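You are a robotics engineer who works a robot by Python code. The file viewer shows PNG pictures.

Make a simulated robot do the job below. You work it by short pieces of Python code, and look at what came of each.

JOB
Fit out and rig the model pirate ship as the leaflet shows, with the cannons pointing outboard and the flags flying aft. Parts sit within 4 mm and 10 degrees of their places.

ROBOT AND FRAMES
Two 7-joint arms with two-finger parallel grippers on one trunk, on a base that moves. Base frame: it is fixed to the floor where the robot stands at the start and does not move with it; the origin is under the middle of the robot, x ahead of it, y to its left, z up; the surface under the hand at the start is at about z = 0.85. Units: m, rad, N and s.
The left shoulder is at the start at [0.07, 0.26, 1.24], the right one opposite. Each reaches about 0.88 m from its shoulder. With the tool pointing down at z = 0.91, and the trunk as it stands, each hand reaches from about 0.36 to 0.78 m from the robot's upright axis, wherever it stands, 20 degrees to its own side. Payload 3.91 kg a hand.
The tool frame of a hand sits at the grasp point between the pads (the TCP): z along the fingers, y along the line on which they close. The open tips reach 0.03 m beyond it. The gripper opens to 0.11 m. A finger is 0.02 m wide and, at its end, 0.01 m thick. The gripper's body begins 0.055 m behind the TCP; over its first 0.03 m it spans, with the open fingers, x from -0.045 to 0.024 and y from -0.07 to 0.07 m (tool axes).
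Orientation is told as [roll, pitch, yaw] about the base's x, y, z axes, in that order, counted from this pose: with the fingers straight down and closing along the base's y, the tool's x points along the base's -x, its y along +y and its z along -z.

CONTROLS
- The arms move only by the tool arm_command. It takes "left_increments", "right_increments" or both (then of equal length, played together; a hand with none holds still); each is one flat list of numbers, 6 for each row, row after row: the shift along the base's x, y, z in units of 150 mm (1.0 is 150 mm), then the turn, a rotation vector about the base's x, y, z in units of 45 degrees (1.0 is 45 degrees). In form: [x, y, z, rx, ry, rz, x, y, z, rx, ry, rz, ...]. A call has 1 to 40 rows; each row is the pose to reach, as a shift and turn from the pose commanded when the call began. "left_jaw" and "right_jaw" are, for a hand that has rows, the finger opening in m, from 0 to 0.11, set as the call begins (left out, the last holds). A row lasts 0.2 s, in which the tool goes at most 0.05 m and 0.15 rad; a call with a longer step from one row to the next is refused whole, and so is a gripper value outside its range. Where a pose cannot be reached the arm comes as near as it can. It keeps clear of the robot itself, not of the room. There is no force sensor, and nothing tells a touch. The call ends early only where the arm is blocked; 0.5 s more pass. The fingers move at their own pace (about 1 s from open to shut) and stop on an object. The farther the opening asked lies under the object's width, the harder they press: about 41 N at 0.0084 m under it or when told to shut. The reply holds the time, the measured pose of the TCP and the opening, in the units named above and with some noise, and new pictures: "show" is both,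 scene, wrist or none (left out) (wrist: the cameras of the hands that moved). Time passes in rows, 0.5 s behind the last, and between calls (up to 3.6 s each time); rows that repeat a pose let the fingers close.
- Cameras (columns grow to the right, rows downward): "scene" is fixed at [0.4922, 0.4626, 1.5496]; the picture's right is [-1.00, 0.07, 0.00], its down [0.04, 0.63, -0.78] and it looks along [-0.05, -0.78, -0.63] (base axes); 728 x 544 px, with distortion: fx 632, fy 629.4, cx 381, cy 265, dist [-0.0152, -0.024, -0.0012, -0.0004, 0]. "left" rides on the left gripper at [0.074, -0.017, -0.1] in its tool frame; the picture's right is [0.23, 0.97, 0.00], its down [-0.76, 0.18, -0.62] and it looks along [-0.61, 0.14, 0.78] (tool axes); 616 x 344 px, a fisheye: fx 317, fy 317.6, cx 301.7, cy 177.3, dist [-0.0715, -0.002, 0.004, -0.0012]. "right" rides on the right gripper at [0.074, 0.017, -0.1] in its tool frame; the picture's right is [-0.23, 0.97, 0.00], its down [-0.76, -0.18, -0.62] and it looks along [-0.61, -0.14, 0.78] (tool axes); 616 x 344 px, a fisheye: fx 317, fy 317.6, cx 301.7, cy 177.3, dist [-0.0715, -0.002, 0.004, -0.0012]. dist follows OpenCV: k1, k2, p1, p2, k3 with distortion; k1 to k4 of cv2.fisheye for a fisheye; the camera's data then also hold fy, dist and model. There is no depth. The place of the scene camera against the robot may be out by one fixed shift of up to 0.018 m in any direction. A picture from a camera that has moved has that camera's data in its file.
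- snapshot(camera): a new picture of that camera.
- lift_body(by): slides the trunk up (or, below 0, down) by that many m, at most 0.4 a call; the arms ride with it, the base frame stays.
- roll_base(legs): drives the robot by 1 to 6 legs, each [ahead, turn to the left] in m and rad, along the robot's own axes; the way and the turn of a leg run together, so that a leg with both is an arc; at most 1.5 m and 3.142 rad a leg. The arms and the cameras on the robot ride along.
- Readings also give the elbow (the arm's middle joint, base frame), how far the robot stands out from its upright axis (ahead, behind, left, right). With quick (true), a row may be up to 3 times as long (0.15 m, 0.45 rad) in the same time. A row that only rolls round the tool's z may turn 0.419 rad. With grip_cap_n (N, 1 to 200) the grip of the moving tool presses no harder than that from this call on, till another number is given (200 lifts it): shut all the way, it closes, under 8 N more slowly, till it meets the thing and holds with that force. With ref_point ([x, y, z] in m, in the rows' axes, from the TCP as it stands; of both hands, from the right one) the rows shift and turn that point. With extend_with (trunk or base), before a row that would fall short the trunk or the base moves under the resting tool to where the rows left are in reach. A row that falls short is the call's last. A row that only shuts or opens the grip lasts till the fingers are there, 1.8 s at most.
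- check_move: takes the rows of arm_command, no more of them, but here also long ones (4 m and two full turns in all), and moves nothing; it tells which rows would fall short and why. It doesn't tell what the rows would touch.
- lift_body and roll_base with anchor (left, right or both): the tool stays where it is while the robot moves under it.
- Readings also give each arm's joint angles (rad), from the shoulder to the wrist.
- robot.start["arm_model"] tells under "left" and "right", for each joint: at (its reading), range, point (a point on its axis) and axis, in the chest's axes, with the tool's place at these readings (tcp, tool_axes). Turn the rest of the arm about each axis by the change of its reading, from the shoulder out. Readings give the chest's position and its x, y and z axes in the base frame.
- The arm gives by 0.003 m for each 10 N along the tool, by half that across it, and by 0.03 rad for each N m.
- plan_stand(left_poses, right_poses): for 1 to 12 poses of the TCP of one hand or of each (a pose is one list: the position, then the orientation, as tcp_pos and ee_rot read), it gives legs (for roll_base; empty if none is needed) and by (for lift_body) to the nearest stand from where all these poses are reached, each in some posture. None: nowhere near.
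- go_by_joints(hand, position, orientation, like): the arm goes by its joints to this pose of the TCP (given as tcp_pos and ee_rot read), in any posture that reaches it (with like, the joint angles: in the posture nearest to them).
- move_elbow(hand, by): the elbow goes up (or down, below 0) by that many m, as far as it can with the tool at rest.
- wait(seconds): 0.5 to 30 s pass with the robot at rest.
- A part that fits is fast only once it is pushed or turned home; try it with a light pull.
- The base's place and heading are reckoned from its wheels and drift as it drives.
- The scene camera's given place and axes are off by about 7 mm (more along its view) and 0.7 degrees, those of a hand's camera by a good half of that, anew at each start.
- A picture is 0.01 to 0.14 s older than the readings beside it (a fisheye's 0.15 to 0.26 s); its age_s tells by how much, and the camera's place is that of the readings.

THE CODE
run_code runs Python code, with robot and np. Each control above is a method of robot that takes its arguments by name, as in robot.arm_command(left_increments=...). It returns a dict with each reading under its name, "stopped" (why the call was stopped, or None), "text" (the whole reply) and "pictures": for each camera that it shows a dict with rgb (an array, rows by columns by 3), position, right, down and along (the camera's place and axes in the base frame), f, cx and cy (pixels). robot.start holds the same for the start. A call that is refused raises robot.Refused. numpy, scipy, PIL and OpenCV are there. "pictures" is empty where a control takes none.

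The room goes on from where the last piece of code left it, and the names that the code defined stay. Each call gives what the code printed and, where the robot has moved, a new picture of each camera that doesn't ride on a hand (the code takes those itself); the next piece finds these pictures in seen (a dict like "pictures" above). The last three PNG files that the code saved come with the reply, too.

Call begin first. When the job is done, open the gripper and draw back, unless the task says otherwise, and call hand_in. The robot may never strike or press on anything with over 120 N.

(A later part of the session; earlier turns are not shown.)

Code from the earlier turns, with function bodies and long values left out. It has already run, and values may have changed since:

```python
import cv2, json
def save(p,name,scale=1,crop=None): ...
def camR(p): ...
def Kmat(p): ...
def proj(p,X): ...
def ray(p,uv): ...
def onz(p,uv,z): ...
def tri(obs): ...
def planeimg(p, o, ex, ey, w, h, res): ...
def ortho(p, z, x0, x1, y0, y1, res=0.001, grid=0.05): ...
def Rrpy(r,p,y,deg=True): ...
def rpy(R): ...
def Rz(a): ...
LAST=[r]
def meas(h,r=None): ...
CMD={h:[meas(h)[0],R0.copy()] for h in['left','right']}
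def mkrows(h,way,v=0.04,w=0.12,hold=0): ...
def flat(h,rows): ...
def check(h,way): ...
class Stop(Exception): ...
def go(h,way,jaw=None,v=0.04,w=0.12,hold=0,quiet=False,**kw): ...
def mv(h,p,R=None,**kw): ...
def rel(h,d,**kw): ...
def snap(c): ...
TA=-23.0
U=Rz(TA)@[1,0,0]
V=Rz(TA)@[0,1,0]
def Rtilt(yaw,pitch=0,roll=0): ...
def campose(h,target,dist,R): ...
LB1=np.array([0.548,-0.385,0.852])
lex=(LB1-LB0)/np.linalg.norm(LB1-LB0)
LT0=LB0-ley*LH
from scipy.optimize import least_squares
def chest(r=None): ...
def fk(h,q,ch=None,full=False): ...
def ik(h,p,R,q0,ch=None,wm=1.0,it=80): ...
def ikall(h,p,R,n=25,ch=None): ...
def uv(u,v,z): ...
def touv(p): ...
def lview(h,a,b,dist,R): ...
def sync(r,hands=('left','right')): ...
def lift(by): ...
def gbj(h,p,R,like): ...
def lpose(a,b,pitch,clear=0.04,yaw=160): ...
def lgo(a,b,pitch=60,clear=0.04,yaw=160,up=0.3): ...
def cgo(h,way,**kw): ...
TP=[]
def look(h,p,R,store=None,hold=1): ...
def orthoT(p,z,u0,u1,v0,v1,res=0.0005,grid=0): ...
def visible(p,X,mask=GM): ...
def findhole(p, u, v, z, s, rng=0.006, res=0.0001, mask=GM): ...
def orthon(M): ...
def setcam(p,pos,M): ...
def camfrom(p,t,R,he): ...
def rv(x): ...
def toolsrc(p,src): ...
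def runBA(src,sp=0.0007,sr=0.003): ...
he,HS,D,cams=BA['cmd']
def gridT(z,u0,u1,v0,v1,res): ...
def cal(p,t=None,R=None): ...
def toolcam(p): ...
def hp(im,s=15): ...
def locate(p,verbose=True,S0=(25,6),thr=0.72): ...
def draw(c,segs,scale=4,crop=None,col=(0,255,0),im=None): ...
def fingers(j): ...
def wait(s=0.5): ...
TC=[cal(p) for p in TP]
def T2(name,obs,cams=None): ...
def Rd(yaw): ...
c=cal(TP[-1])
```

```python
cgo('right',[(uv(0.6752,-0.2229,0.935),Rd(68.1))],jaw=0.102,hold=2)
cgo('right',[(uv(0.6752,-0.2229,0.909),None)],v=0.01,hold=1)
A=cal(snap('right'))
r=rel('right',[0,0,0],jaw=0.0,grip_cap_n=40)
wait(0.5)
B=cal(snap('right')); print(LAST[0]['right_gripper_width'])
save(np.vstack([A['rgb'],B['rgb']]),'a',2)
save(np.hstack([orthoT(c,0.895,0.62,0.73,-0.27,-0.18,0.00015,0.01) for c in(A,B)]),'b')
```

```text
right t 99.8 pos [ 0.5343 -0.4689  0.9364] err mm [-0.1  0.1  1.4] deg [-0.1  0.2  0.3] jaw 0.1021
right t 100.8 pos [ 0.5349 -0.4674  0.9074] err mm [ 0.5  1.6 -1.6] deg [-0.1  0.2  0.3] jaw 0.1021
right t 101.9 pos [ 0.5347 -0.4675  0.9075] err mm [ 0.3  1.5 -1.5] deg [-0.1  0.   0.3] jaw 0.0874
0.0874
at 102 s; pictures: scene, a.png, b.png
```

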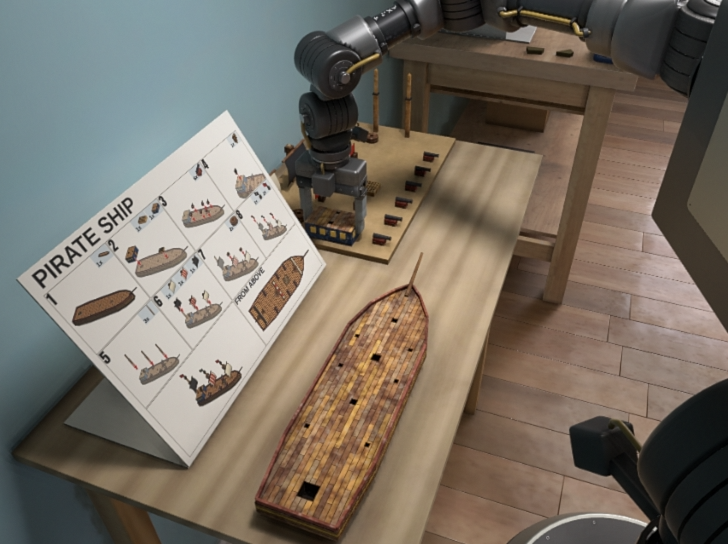

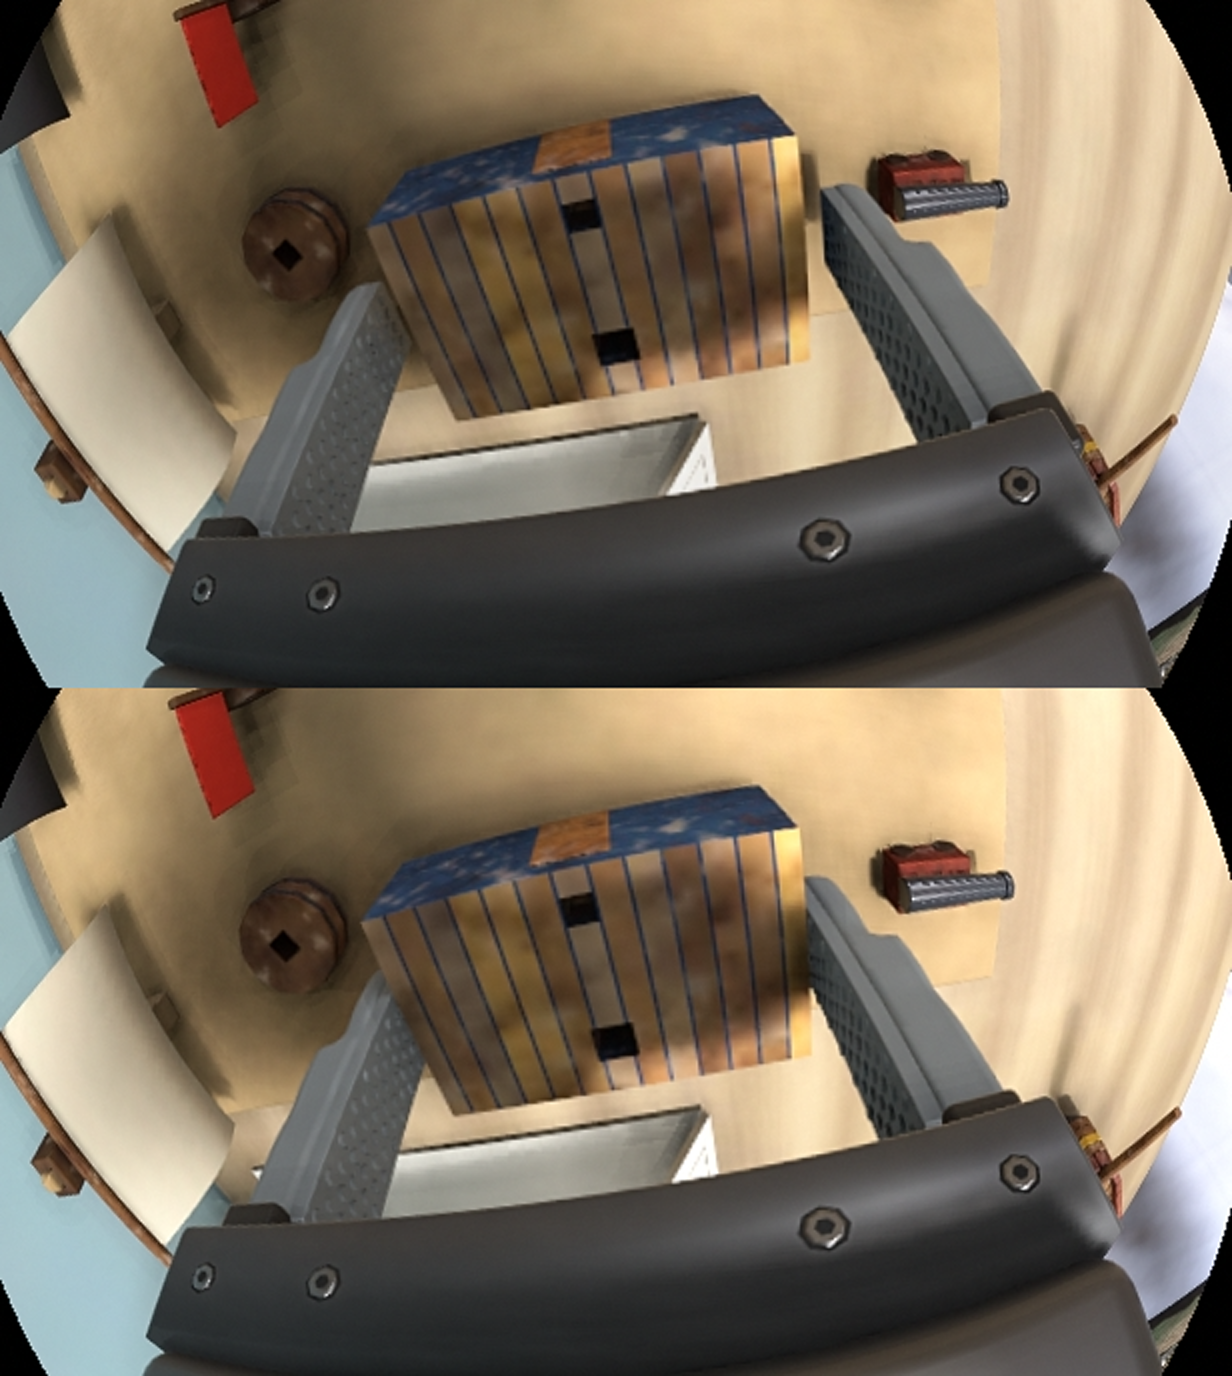

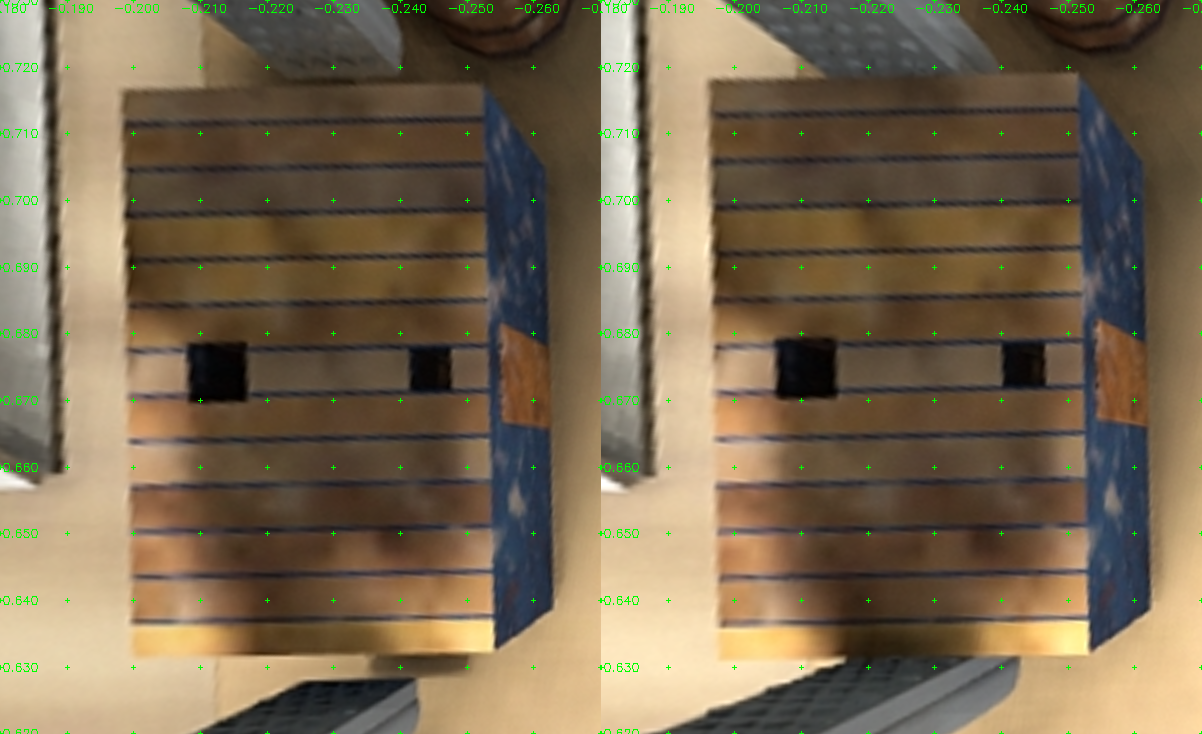

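```python
def shot(h='right',w=0.5):
    wait(w); return cal(snap(h))
rel('right',[0,0,0.02],v=0.004)
A=shot()
rel('right',[0,0,0.05],v=0.02)
B2=shot()
save(np.vstack([A['rgb'],B2['rgb']]),'a',2)
s=snap('scene'); save(s,'b',5,(270,130,430,280))
```

```text
right t 103.8 pos [ 0.5334 -0.4691  0.9283] err mm [-1.  -0.1 -0.7] deg [-0.   0.1  0.3] jaw 0.0874
right t 105.4 pos [ 0.5338 -0.4696  0.9803] err mm [-0.6 -0.6  1.3] deg [-0.1  0.2  0.3] jaw 0.0874
at 106 s; pictures: scene, a.png, b.png
```

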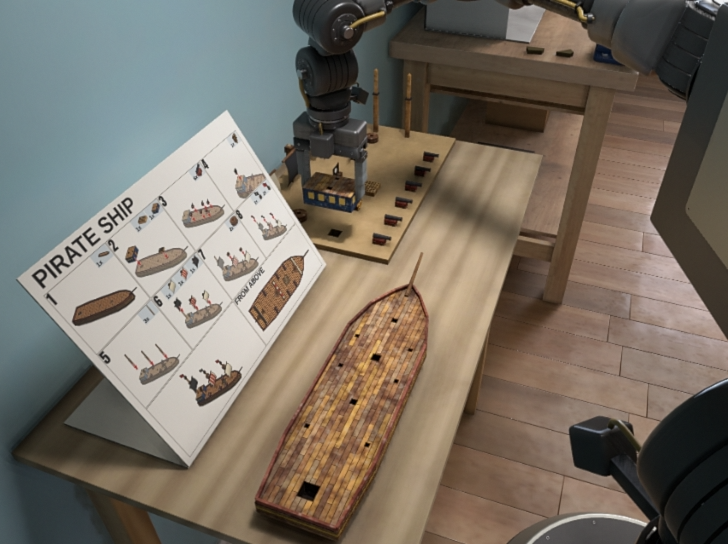

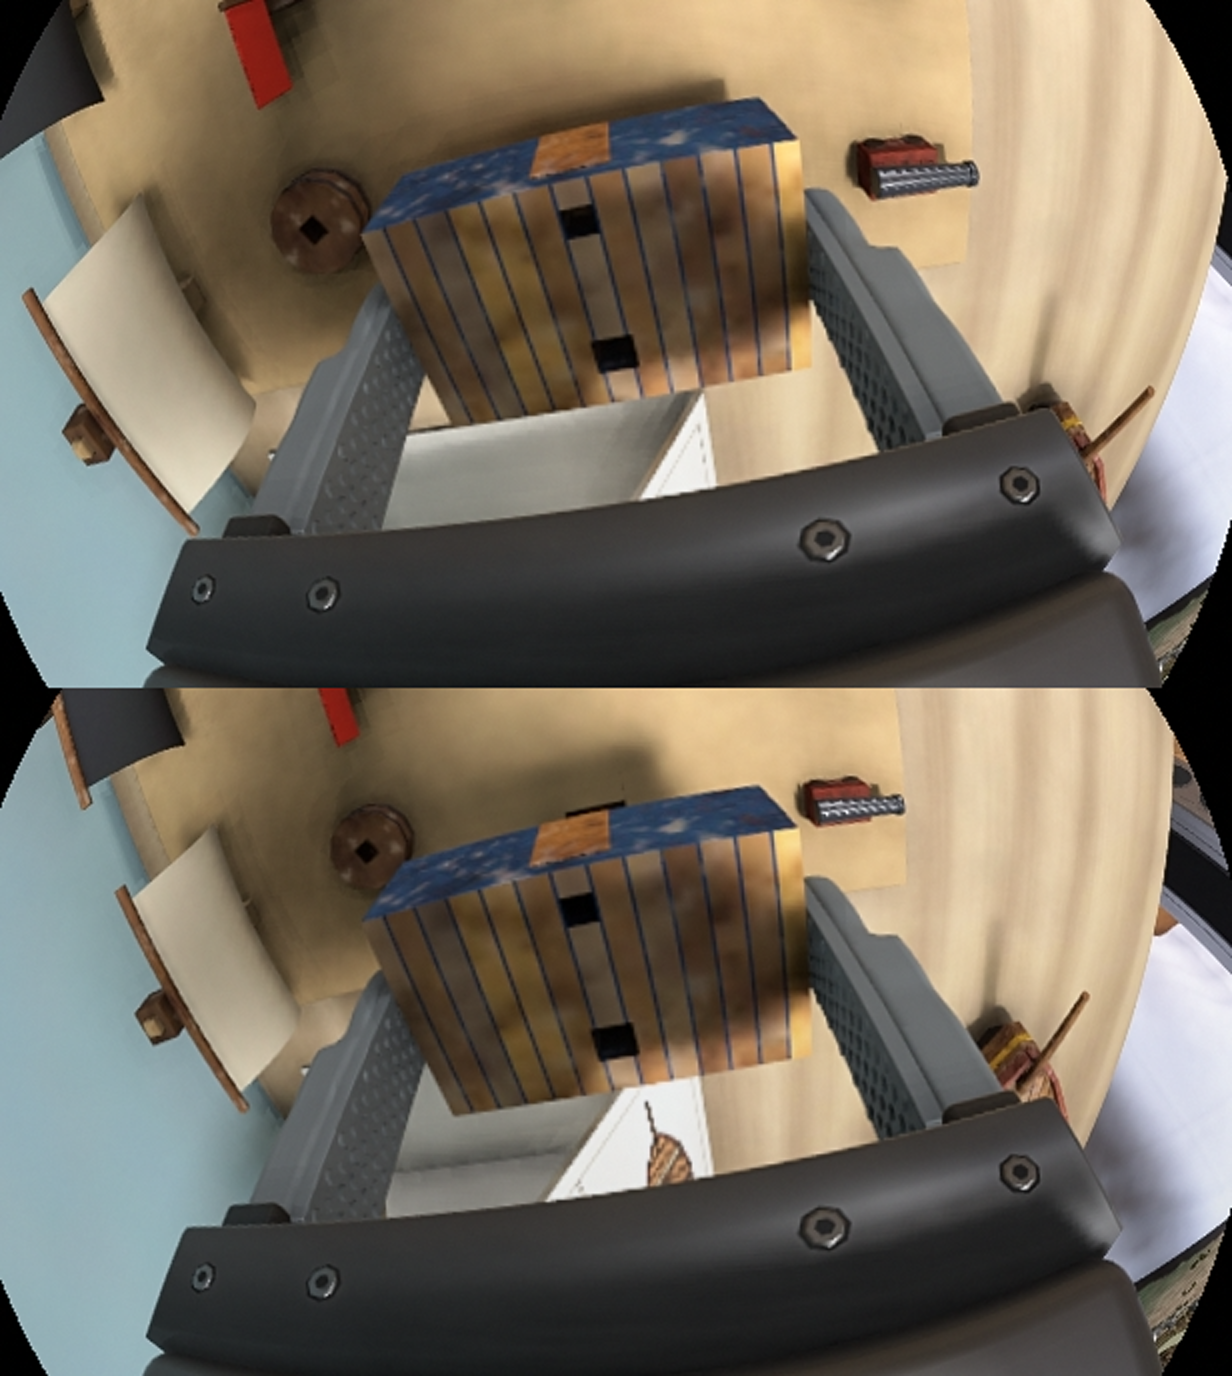

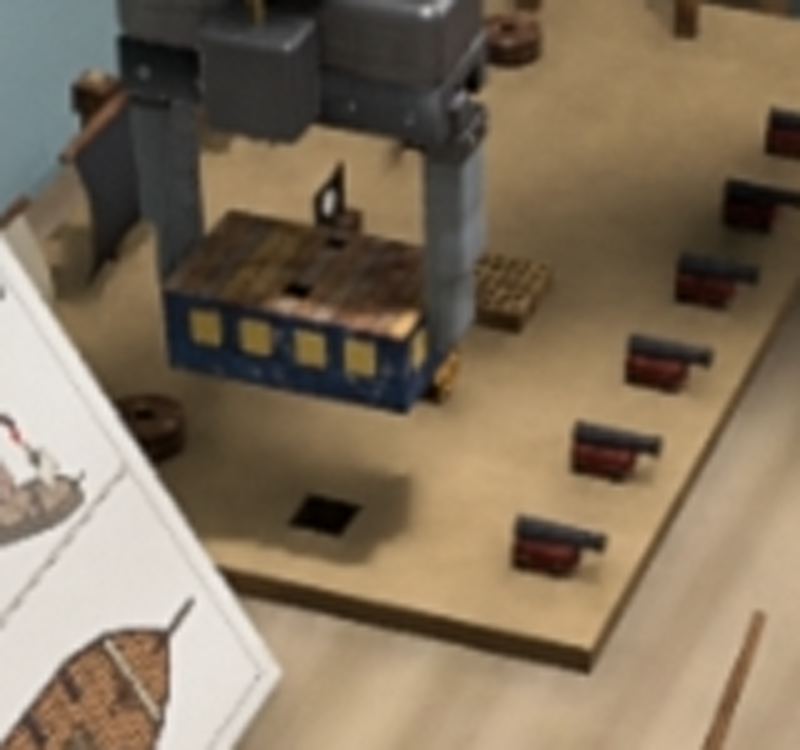

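```python
from scipy.ndimage import map_coordinates
def edgefit(c,segfun,x0,sig,S=(4,2,1.2),step=0.0015,verbose=True,gmin=4):
    # c: camera (or list); segfun(x)-> list of (P,Q) in camera's world frame; sig: prior sigma
    cs=c if isinstance(c,list) else [c]
    x=np.array(x0,float); x0=x.copy(); sig=np.array(sig,float)
    ims=[cv2.GaussianBlur(k['rgb'].astype(np.float32),(0,0),0.5) for k in cs]
    def SF(x,j): return np.array(segfun(x,j) if isinstance(c,list) else segfun(x),float)
    for s_ in S:
        data=[]
        for j,k in enumerate(cs):
            sg=SF(x,j); I=[];Tt=[]
            for i,(P,Q) in enumerate(sg):
                n=max(2,int(np.linalg.norm(Q-P)/step)); t=(np.arange(n)+0.5)/n*0.86+0.07; I+=[i]*n; Tt+=list(t)
            I=np.array(I);Tt=np.array(Tt)[:,None]
            X=sg[I,0]*(1-Tt)+sg[I,1]*Tt; m=proj(k,X); d=proj(k,X+(sg[I,1]-sg[I,0])*0.01)-m; d/=np.linalg.norm(d,axis=1)[:,None]; nn=np.c_[-d[:,1],d[:,0]]
            o=np.arange(-s_-0.5,s_+0.51,0.1); g=0
            for tt in(-0.7,0,0.7):
                pts=m[:,None]+nn[:,None]*o[None,:,None]+d[:,None]*tt
                g=g+np.stack([map_coordinates(ims[j][...,ch],[pts[...,1],pts[...,0]],order=3,mode='nearest') for ch in range(3)],-1)/3
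            gr=np.linalg.norm(g[:,10:]-g[:,:-10],axis=-1); oo=o[5:-5]; b=gr.argmax(1)
            ok=(gr.max(1)>gmin)&(b>0)&(b<len(oo)-1)
            data.append((I[ok],Tt[ok],(m+nn*oo[b][:,None])[ok],nn[ok]))
        def res(x):
            out=[]
            for j,(I,Tt,Y,nn) in enumerate(data):
                sg=SF(x,j); out.append(((proj(cs[j],sg[I,0]*(1-Tt)+sg[I,1]*Tt)-Y)*nn).sum(1)/0.3)
            return np.r_[np.concatenate(out),(x-x0)/sig]
        def loss(z):
            n=len(x0); r=np.empty((3,len(z))); t=1+z; r[0]=np.log(t); r[1]=1/t; r[2]=-1/t**2
            r[0,-n:]=z[-n:]; r[1,-n:]=1; r[2,-n:]=0; return r
        s=least_squares(res,x,x_scale=sig,loss=loss); x=s.x
    e=np.abs(s.fun[:-len(x0)])*0.3
    if verbose: print('edgefit n',len(e),'med px %.2f'%np.median(e),'x',np.round(x*1000,2))
    return x
def posed(segs,x,Rb=np.eye(3)):
    return np.array(segs,float)@(rv(x[3:6])@Rb).T+x[:3]
def rect(a,b,z=0,cx=0,cy=0):
    P=[(cx-a/2,cy-b/2,z),(cx+a/2,cy-b/2,z),(cx+a/2,cy+b/2,z),(cx-a/2,cy+b/2,z)]
    return [(P[i],P[(i+1)%4]) for i in range(4)]
# cabin in tool frame: x fwd (door side), z down; origin roof centre
def cabsegs(x):
    L,h=x[6],x[7]
    s=rect(L,0.088)+[((L/2,-0.044,h),(L/2,0.044,h)),((L/2,-0.044,0),(L/2,-0.044,h)),((L/2,0.044,0),(L/2,0.044,h))]
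    return posed(s,x)
tc=toolcam(B2)
xc=edgefit(tc,cabsegs,[0,0,0.0153,0,0,0,0.056,0.032],[.003,.003,.003,.01,.01,.01,.002,.004])
save(draw(tc,cabsegs(xc),4,(160,30,440,230)),'a')
rel('right',V*-0.0+[0,0,0.02]+V*0.03)
C=shot(); TP.append(C)
for z in [0.861,0.862,0.863]: print(z,findhole(C,0.675,-0.223,z,0.0205,mask=None))
save(orthoT(C,0.862,0.62,0.73,-0.27,-0.18,0.00015,0.01),'b')
```

```text
edgefit n 285 med px 0.20 x [ 1.1  -0.   15.05 -0.28 -8.69 -0.66 55.75 32.16]
right t 107.5 pos [ 0.5471 -0.4394  1.0005] err mm [0.9 2.  1.5] deg [-0.   0.1  0.3] jaw 0.0874
0.861 (0.67605, -0.22435, 0.4652169942855835)
0.862 (0.67595, -0.22455, 0.48304909467697144)
0.863 (0.67595, -0.22474999999999998, 0.4993540048599243)
at 108 s; pictures: scene, a.png, b.png
```

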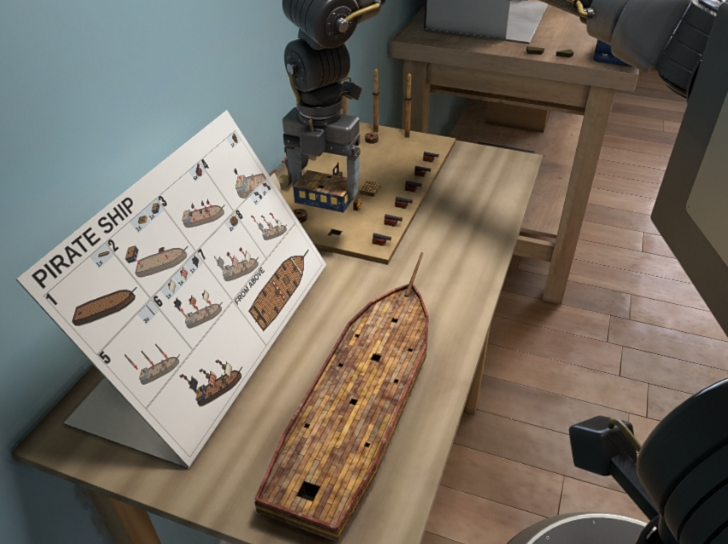

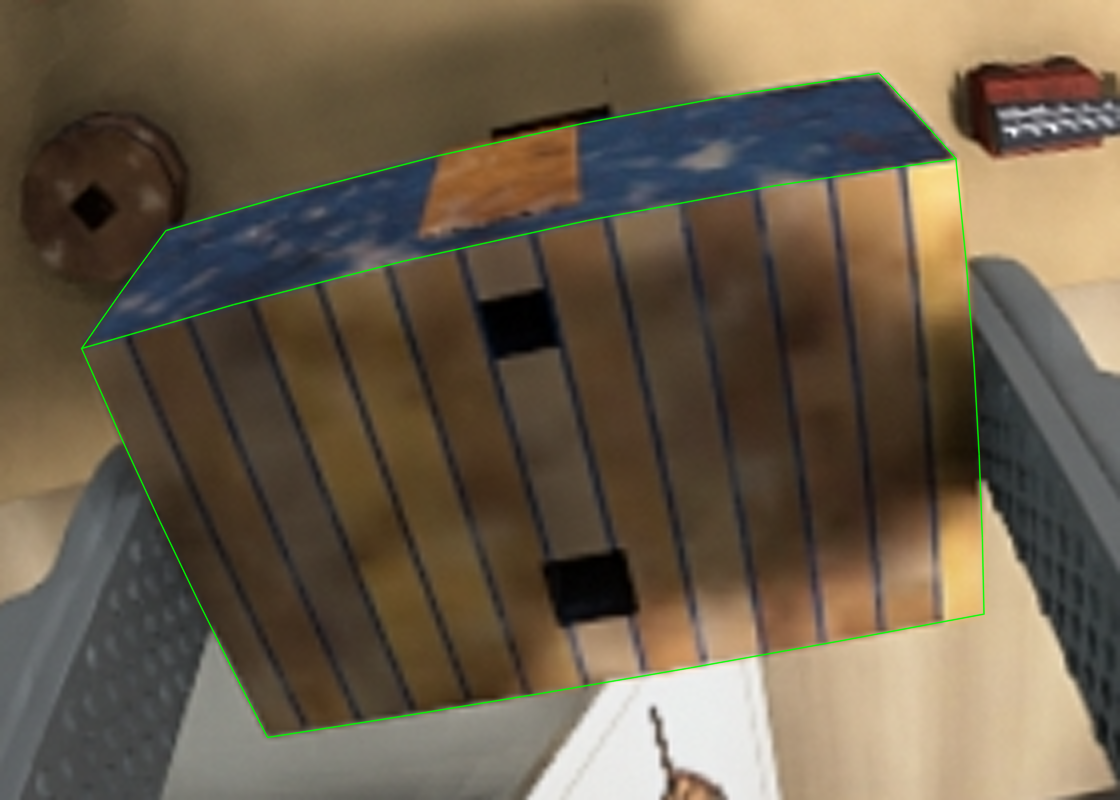

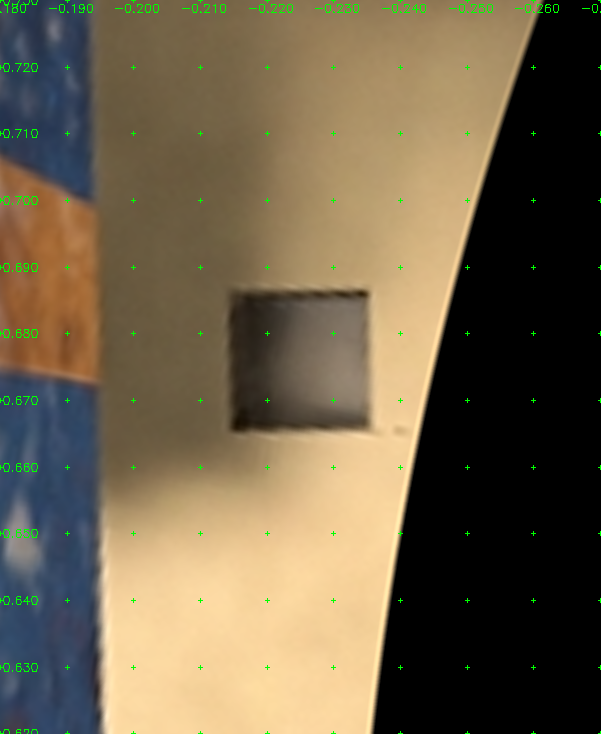

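```python
SY=TA+np.degrees(np.arctan2((HS['fore']-HS['cabin'])@U,-(HS['fore']-HS['cabin'])@V)); print('ship yaw',SY)
Z=np.array([0,0,1.])
def tcpfor(target,f,R): return np.array(target)-R@np.array(f)
def where(f,target,h='right',w=0.5,S0=(25,6)):
    p=shot(h,w); c=locate(p,S0=S0)
    if c is None: return p,None
    t,R=c['tool']; e=t+R@np.array(f)-target
    print('   feature - target (uvz) mm',np.round(touv(e)*1000,2))
    return c,e
R=Rd(SY+90); f=np.array([0.00095,0,0.0472]); tg=HS['cabin']
cgo('right',[(uv(0.56,-0.2,1.03),R),(uv(0.49,0.0,1.03),R),(tcpfor(tg+Z*0.06,f,R),R)])
c,e=where(f,tg)
cgo('right',[(tcpfor(tg+Z*0.018,f,R),R)],v=0.02)
c,e=where(f,tg); print(LAST[0]['right_joint angles'])
save(c,'a',2)
s=snap('scene'); save(s,'b',5,(220,380,420,544))
```

```text
ship yaw -22.612742179839795
right t 112.4 pos [0.5605 0.06   0.9923] err mm [ 1.4 -1.4  0.5] deg [-0.2 -0.1  0.3] jaw 0.0874
locate n 44 med px 0.06 d(uvz) mm [0.27 0.49 0.22] rot(uvz) deg [0.05 0.05 0.16]
   feature - target (uvz) mm [ 0.23  0.54 60.21]
right t 114.6 pos [0.5594 0.0615 0.9496] err mm [ 0.3  0.1 -0.2] deg [-0.2 -0.1  0.3] jaw 0.0874
locate n 35 med px 0.07 d(uvz) mm [-0.93  1.49  0.01] rot(uvz) deg [-0.02  0.06  0.17]
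   feature - target (uvz) mm [-0.98  1.47 18.01]
[1.662, -0.293, -2.061, 0.99, -1.178, 0.347, 1.721]
at 115 s; pictures: scene, a.png, b.png
```

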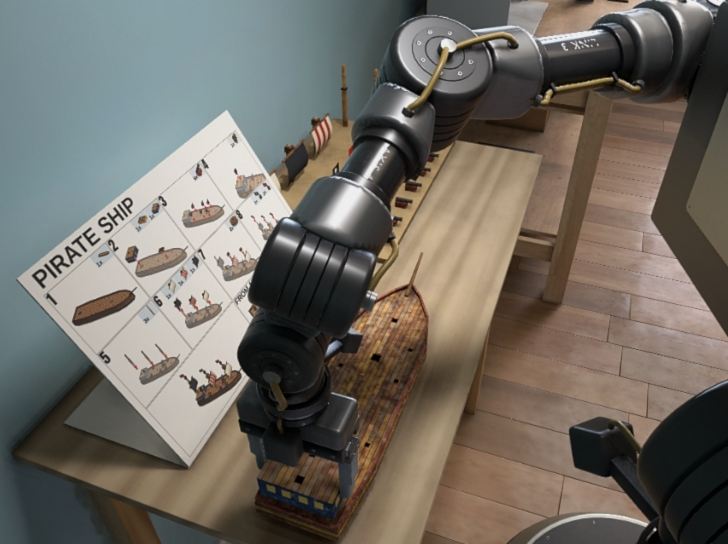

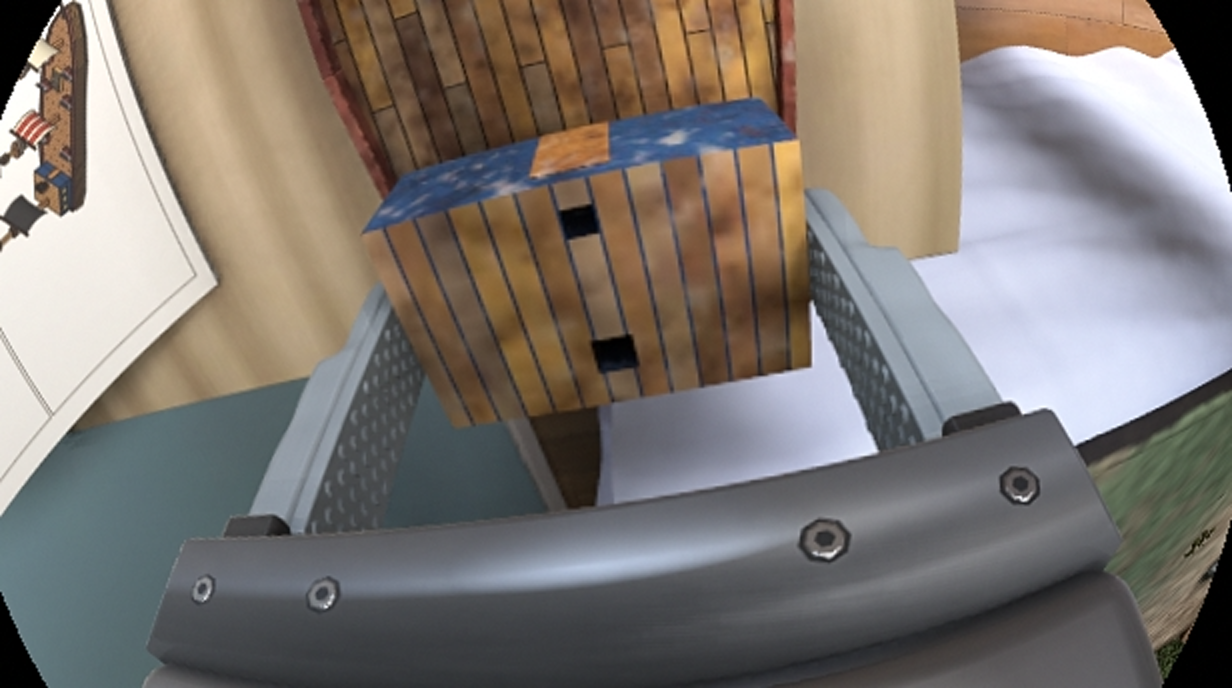

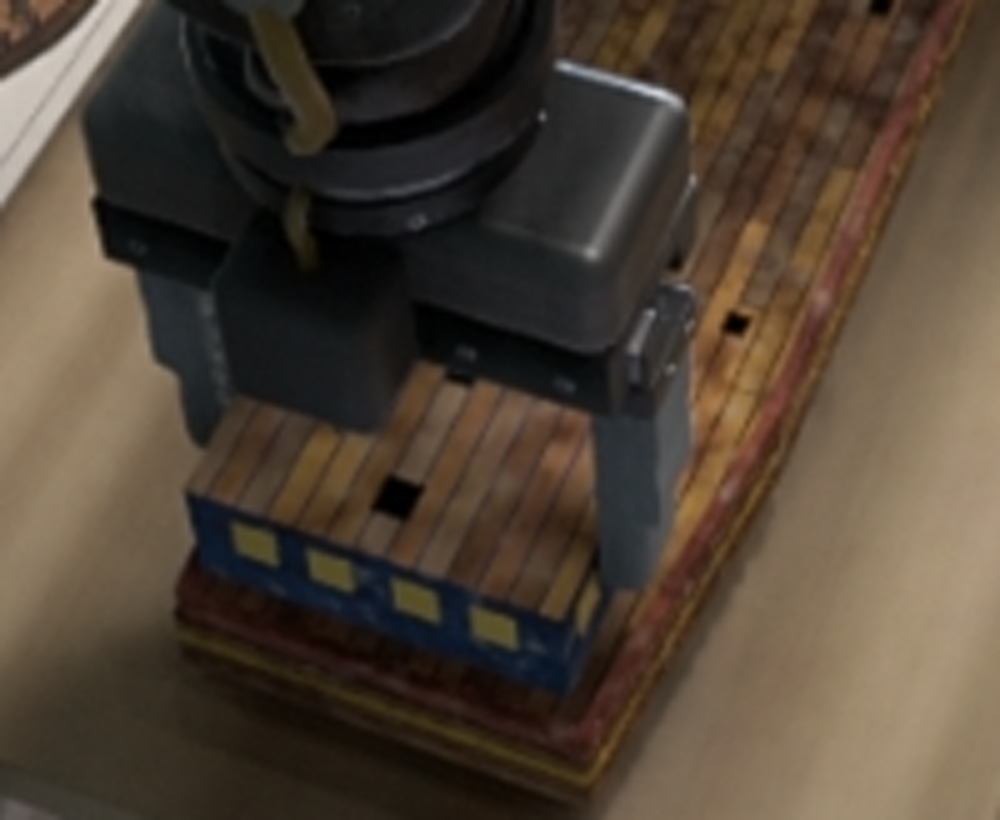

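```python
def step(f,tg,e,dz,gain=0.7,v=0.002):
    d=-gain*np.array([e[0],e[1],0])+Z*dz
    rel('right',d,v=v,quiet=True)
    return where(f,tg,S0=(20,6))
c,e=step(f,tg,e,-0.003)
c,e=step(f,tg,e,-0.002)
c,e=step(f,tg,e,-0.001)
c,e=step(f,tg,e,0)
c,e=step(f,tg,e,0)
```

```text
locate n 33 med px 0.06 d(uvz) mm [-1.46  1.35  0.31] rot(uvz) deg [0.02 0.04 0.16]
   feature - target (uvz) mm [-0.8   0.33 15.31]
locate n 33 med px 0.07 d(uvz) mm [-1.15  1.21  0.09] rot(uvz) deg [0.03 0.05 0.14]
   feature - target (uvz) mm [ 0.06 -0.03 13.09]
locate n 32 med px 0.07 d(uvz) mm [-0.45  0.94  0.26] rot(uvz) deg [0.02 0.03 0.13]
   feature - target (uvz) mm [ 0.73 -0.28 12.26]
locate n 32 med px 0.08 d(uvz) mm [0.08 0.73 0.34] rot(uvz) deg [0.02 0.03 0.12]
   feature - target (uvz) mm [ 0.75 -0.29 12.33]
locate n 33 med px 0.08 d(uvz) mm [-0.36  0.49 -0.15] rot(uvz) deg [0.03 0.01 0.17]
   feature - target (uvz) mm [-0.2  -0.33 11.85]
at 121 s; pictures: scene
```

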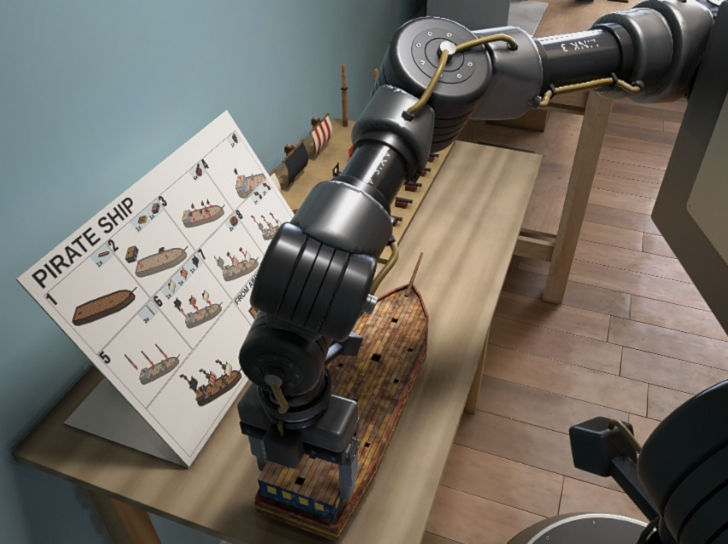

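```python
def dzerr(c): return c['tool'][0][2]-c['cmd'][0][2]
for k in range(4):
    c,e=step(f,tg,e,-0.003,gain=0.4)
    if dzerr(c)>0.0016: print('resist'); break
print(edgefit(toolcam(c),cabsegs,xc,[.003,.003,.003,.01,.01,.01,.0001,.0001]))
save(c,'a',2)
s=snap('scene'); save(s,'b',5,(220,380,420,544))
```

```text
locate n 33 med px 0.09 d(uvz) mm [-0.54  0.74  0.47] rot(uvz) deg [0.03 0.02 0.15]
   feature - target (uvz) mm [-0.3   0.06  9.47]
locate n 32 med px 0.09 d(uvz) mm [-1.43  1.08  0.06] rot(uvz) deg [ 0.02 -0.    0.18]
   feature - target (uvz) mm [-1.06  0.37  6.06]
locate n 32 med px 0.07 d(uvz) mm [-1.32  0.79  0.88] rot(uvz) deg [0.01 0.   0.12]
   feature - target (uvz) mm [-0.53 -0.08  3.88]
locate n 33 med px 0.11 d(uvz) mm [-1.23  0.8   1.39] rot(uvz) deg [0.03 0.06 0.05]
   feature - target (uvz) mm [-0.27 -0.02  1.39]
edgefit n 283 med px 0.18 x [ 1.06  0.05 15.05  2.55 -5.29  1.62 55.8  32.22]
[ 0.0011  0.      0.015   0.0025 -0.0053  0.0016  0.0558  0.0322]
at 126 s; pictures: scene, a.png, b.png
```

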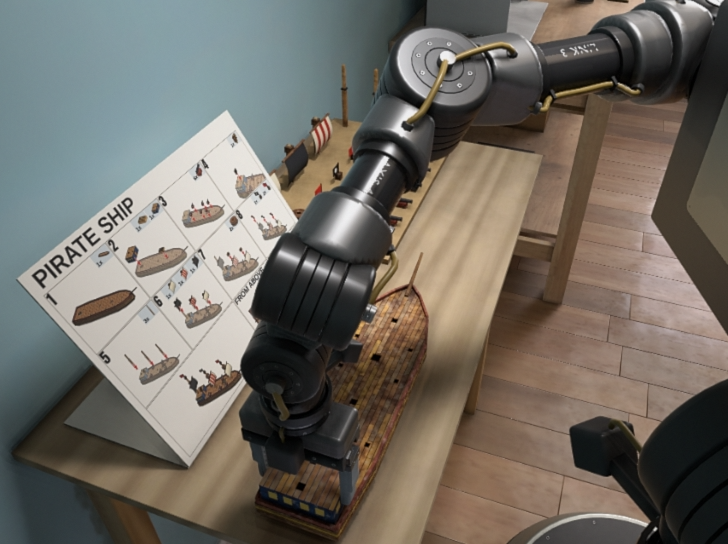

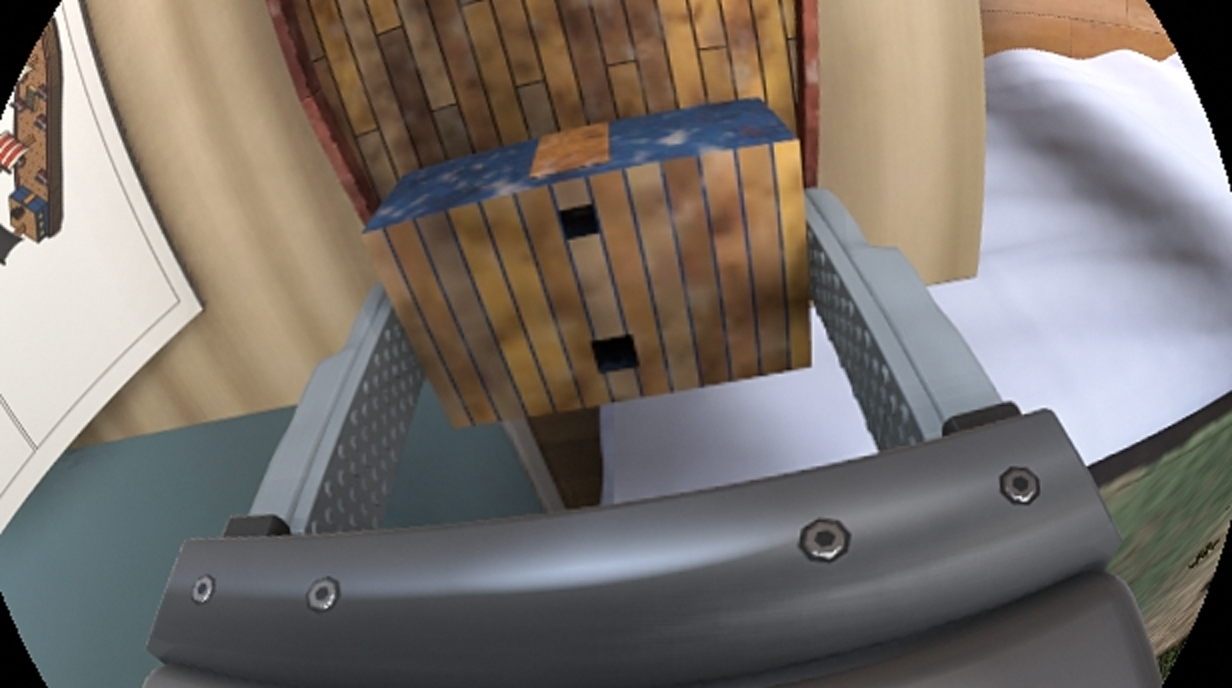

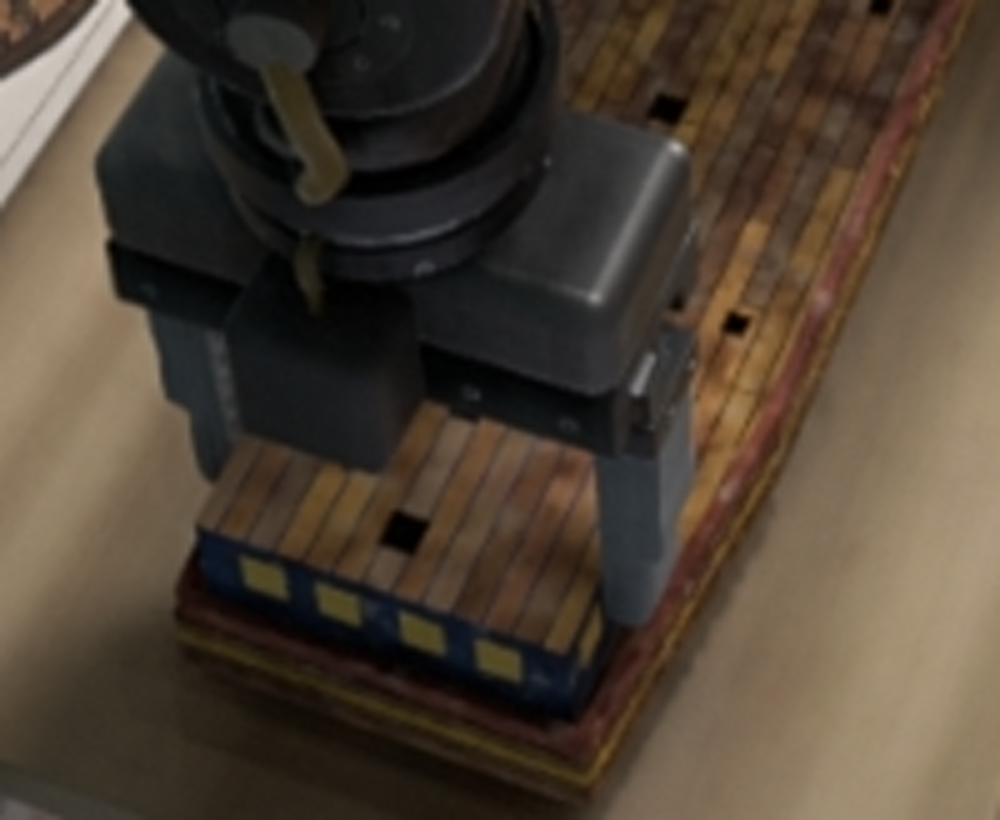

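```python
for k in range(3):
    c,e=step(f,tg,e,-0.002,gain=0.0)
print(edgefit(toolcam(c),cabsegs,xc,[.003,.003,.003,.01,.01,.01,.0001,.0001]))
save(c,'a',2)
```

```text
locate n 33 med px 0.11 d(uvz) mm [-1.22  0.8   3.23] rot(uvz) deg [0.03 0.07 0.03]
   feature - target (uvz) mm [-0.27 -0.02  1.23]
locate n 33 med px 0.12 d(uvz) mm [-1.23  0.78  5.23] rot(uvz) deg [0.04 0.07 0.04]
   feature - target (uvz) mm [-0.29 -0.03  1.23]
locate n 33 med px 0.12 d(uvz) mm [-1.23  0.79  7.2 ] rot(uvz) deg [0.04 0.08 0.03]
   feature - target (uvz) mm [-0.29 -0.02  1.2 ]
edgefit n 283 med px 0.19 x [ 1.06  0.03 15.05  1.61 -5.19  1.39 55.8  32.22]
[ 0.0011  0.      0.0151  0.0016 -0.0052  0.0014  0.0558  0.0322]
at 128 s; pictures: scene, a.png
```

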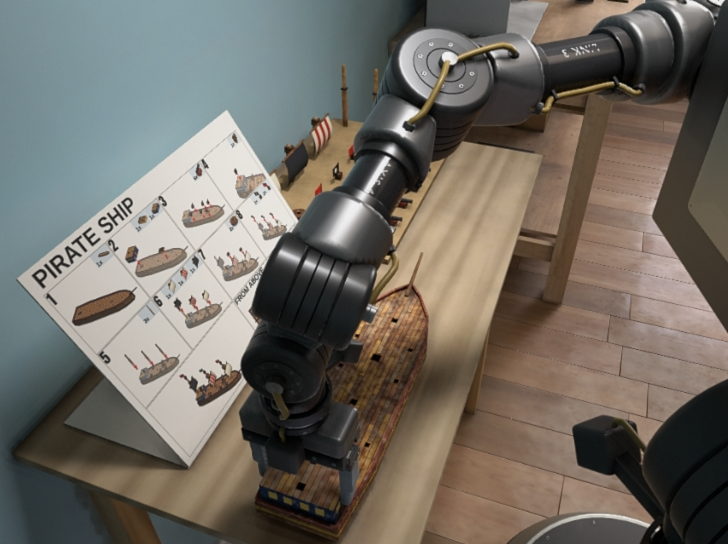

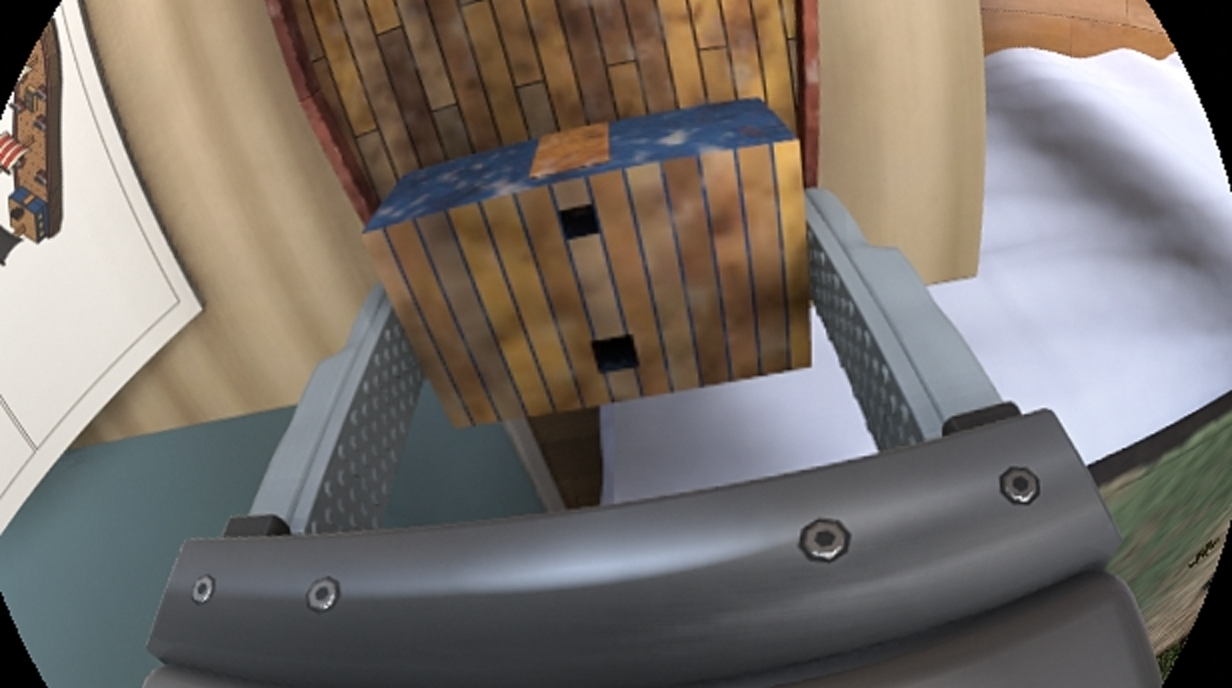

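```python
S0=snap('scene')
for d in [0.006,0.002,0.0015]:
    c,e=step(f,tg,e,d,gain=0.0); print(LAST[0]['right_tcp_pos'],CMD['right'][0])
S1=snap('scene')
save(np.hstack([S0['rgb'][300:544,220:450],S1['rgb'][300:544,220:450]]),'a',3)
```

```text
locate n 33 med px 0.11 d(uvz) mm [-1.46  0.8   1.25] rot(uvz) deg [ 0.03  0.08 -0.01]
   feature - target (uvz) mm [-0.52 -0.02  1.25]
[0.5595, 0.0614, 0.9331] [0.5597 0.0602 0.9318]
locate n 33 med px 0.10 d(uvz) mm [-1.46  0.8  -0.11] rot(uvz) deg [0.02 0.05 0.07]
   feature - target (uvz) mm [-0.49 -0.04  1.89]
[0.5595, 0.0615, 0.9337] [0.5597 0.0602 0.9338]
locate n 32 med px 0.07 d(uvz) mm [-1.44  0.77  0.19] rot(uvz) deg [0.01 0.02 0.1 ]
   feature - target (uvz) mm [-0.45 -0.07  3.69]
[0.5587, 0.0612, 0.9367] [0.5597 0.0602 0.9353]
at 132 s; pictures: scene, a.png
```

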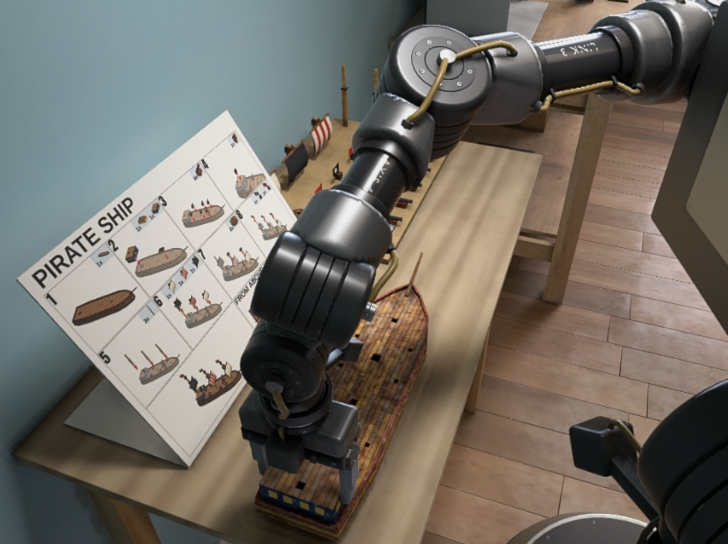

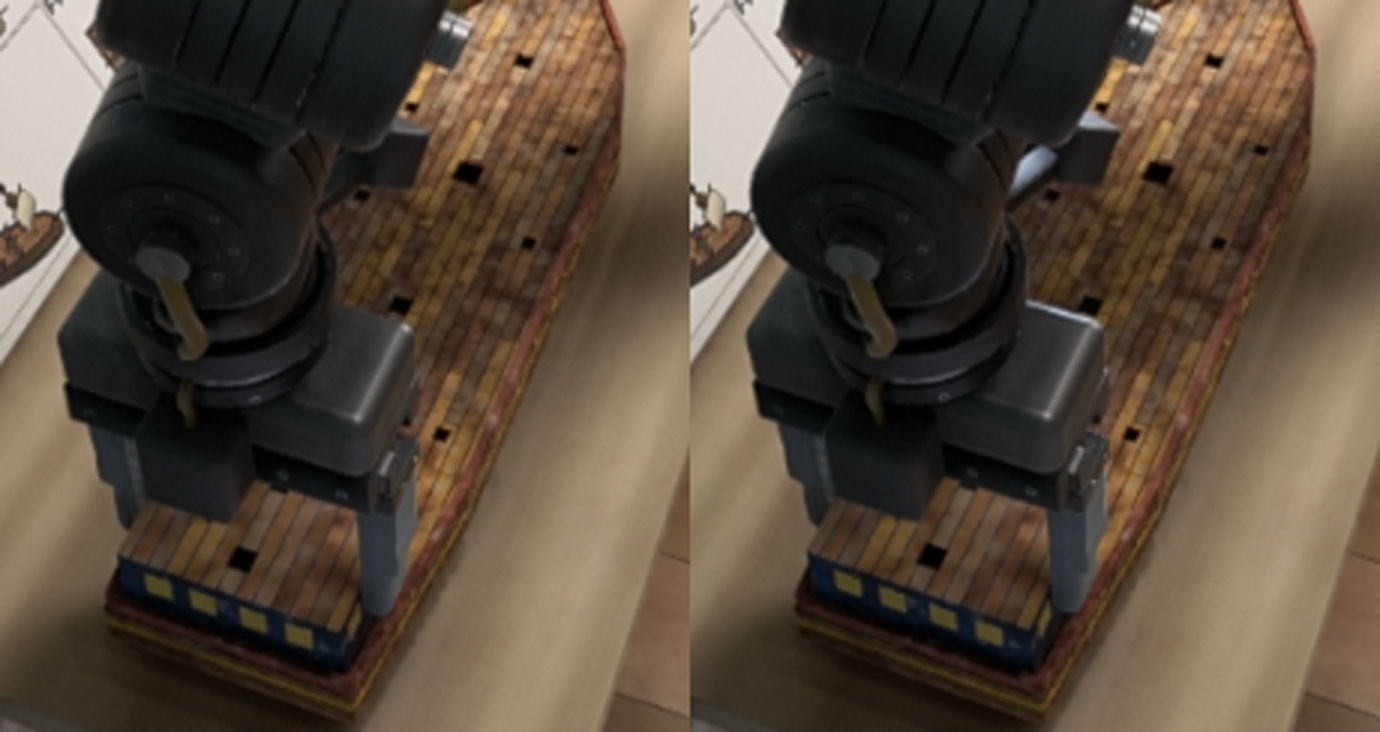

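```python
c,e=step(f,tg,e,-0.008,gain=0.0)
c,e=step(f,tg,e,0.004,gain=0.0)
rel('right',[0,0,0],jaw=0.11,hold=4)
rel('right',[0,0,0.06],v=0.02)
SP2=[]
poses=[(0.49,0.24,1.0,67,0),(0.49,0.12,0.96,67,0),(0.49,0.10,0.97,67,-20),(0.478,0.04,0.95,67,20),(0.478,0.2,0.98,110,0),(0.48,0.25,0.97,157,10),(0.47,0.18,0.955,157,0),(0.47,0.2,1.08,157,5),(0.48,0.10,0.95,157,25),(0.47,0.0,0.945,157,0),(0.48,0.05,1.0,157,-15),
(0.478,0.06,0.95,200,0),(0.49,0.0,0.96,247,0),(0.49,0.2,0.98,247,0),(0.478,0.16,0.98,247,20),(0.478,0.12,0.96,290,0),(0.50,0.04,0.96,337,0),(0.49,0.08,1.05,290,-10),(0.478,0.06,0.96,247,-15),(0.47,0.1,0.95,157,0)]
for u,v,z,yaw,pt in poses:
    try:
        cgo('right',[(uv(u,v,z),Rtilt(yaw,pt))],quiet=True); wait(1.0); SP2.append(snap('right'))
    except Stop: pass
print(len(SP2))
save(SP2[0],'a',2);save(SP2[5],'b',2)
```

```text
locate n 33 med px 0.12 d(uvz) mm [-1.22  0.79  5.72] rot(uvz) deg [0.04 0.08 0.03]
   feature - target (uvz) mm [-0.28 -0.03  1.22]
locate n 33 med px 0.12 d(uvz) mm [-1.24  0.8   1.77] rot(uvz) deg [0.03 0.07 0.04]
   feature - target (uvz) mm [-0.29 -0.02  1.27]
right t 135.9 pos [0.5585 0.0621 0.9307] err mm [-1.2  1.9 -0.6] deg [-0.2 -0.2  0.2] jaw 0.11
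right t 137.1 pos [0.5582 0.0615 0.9926] err mm [-1.5  1.3  1.3] deg [-0.2 -0.2  0.2] jaw 0.11
20
at 195 s; pictures: scene, a.png, b.png
```

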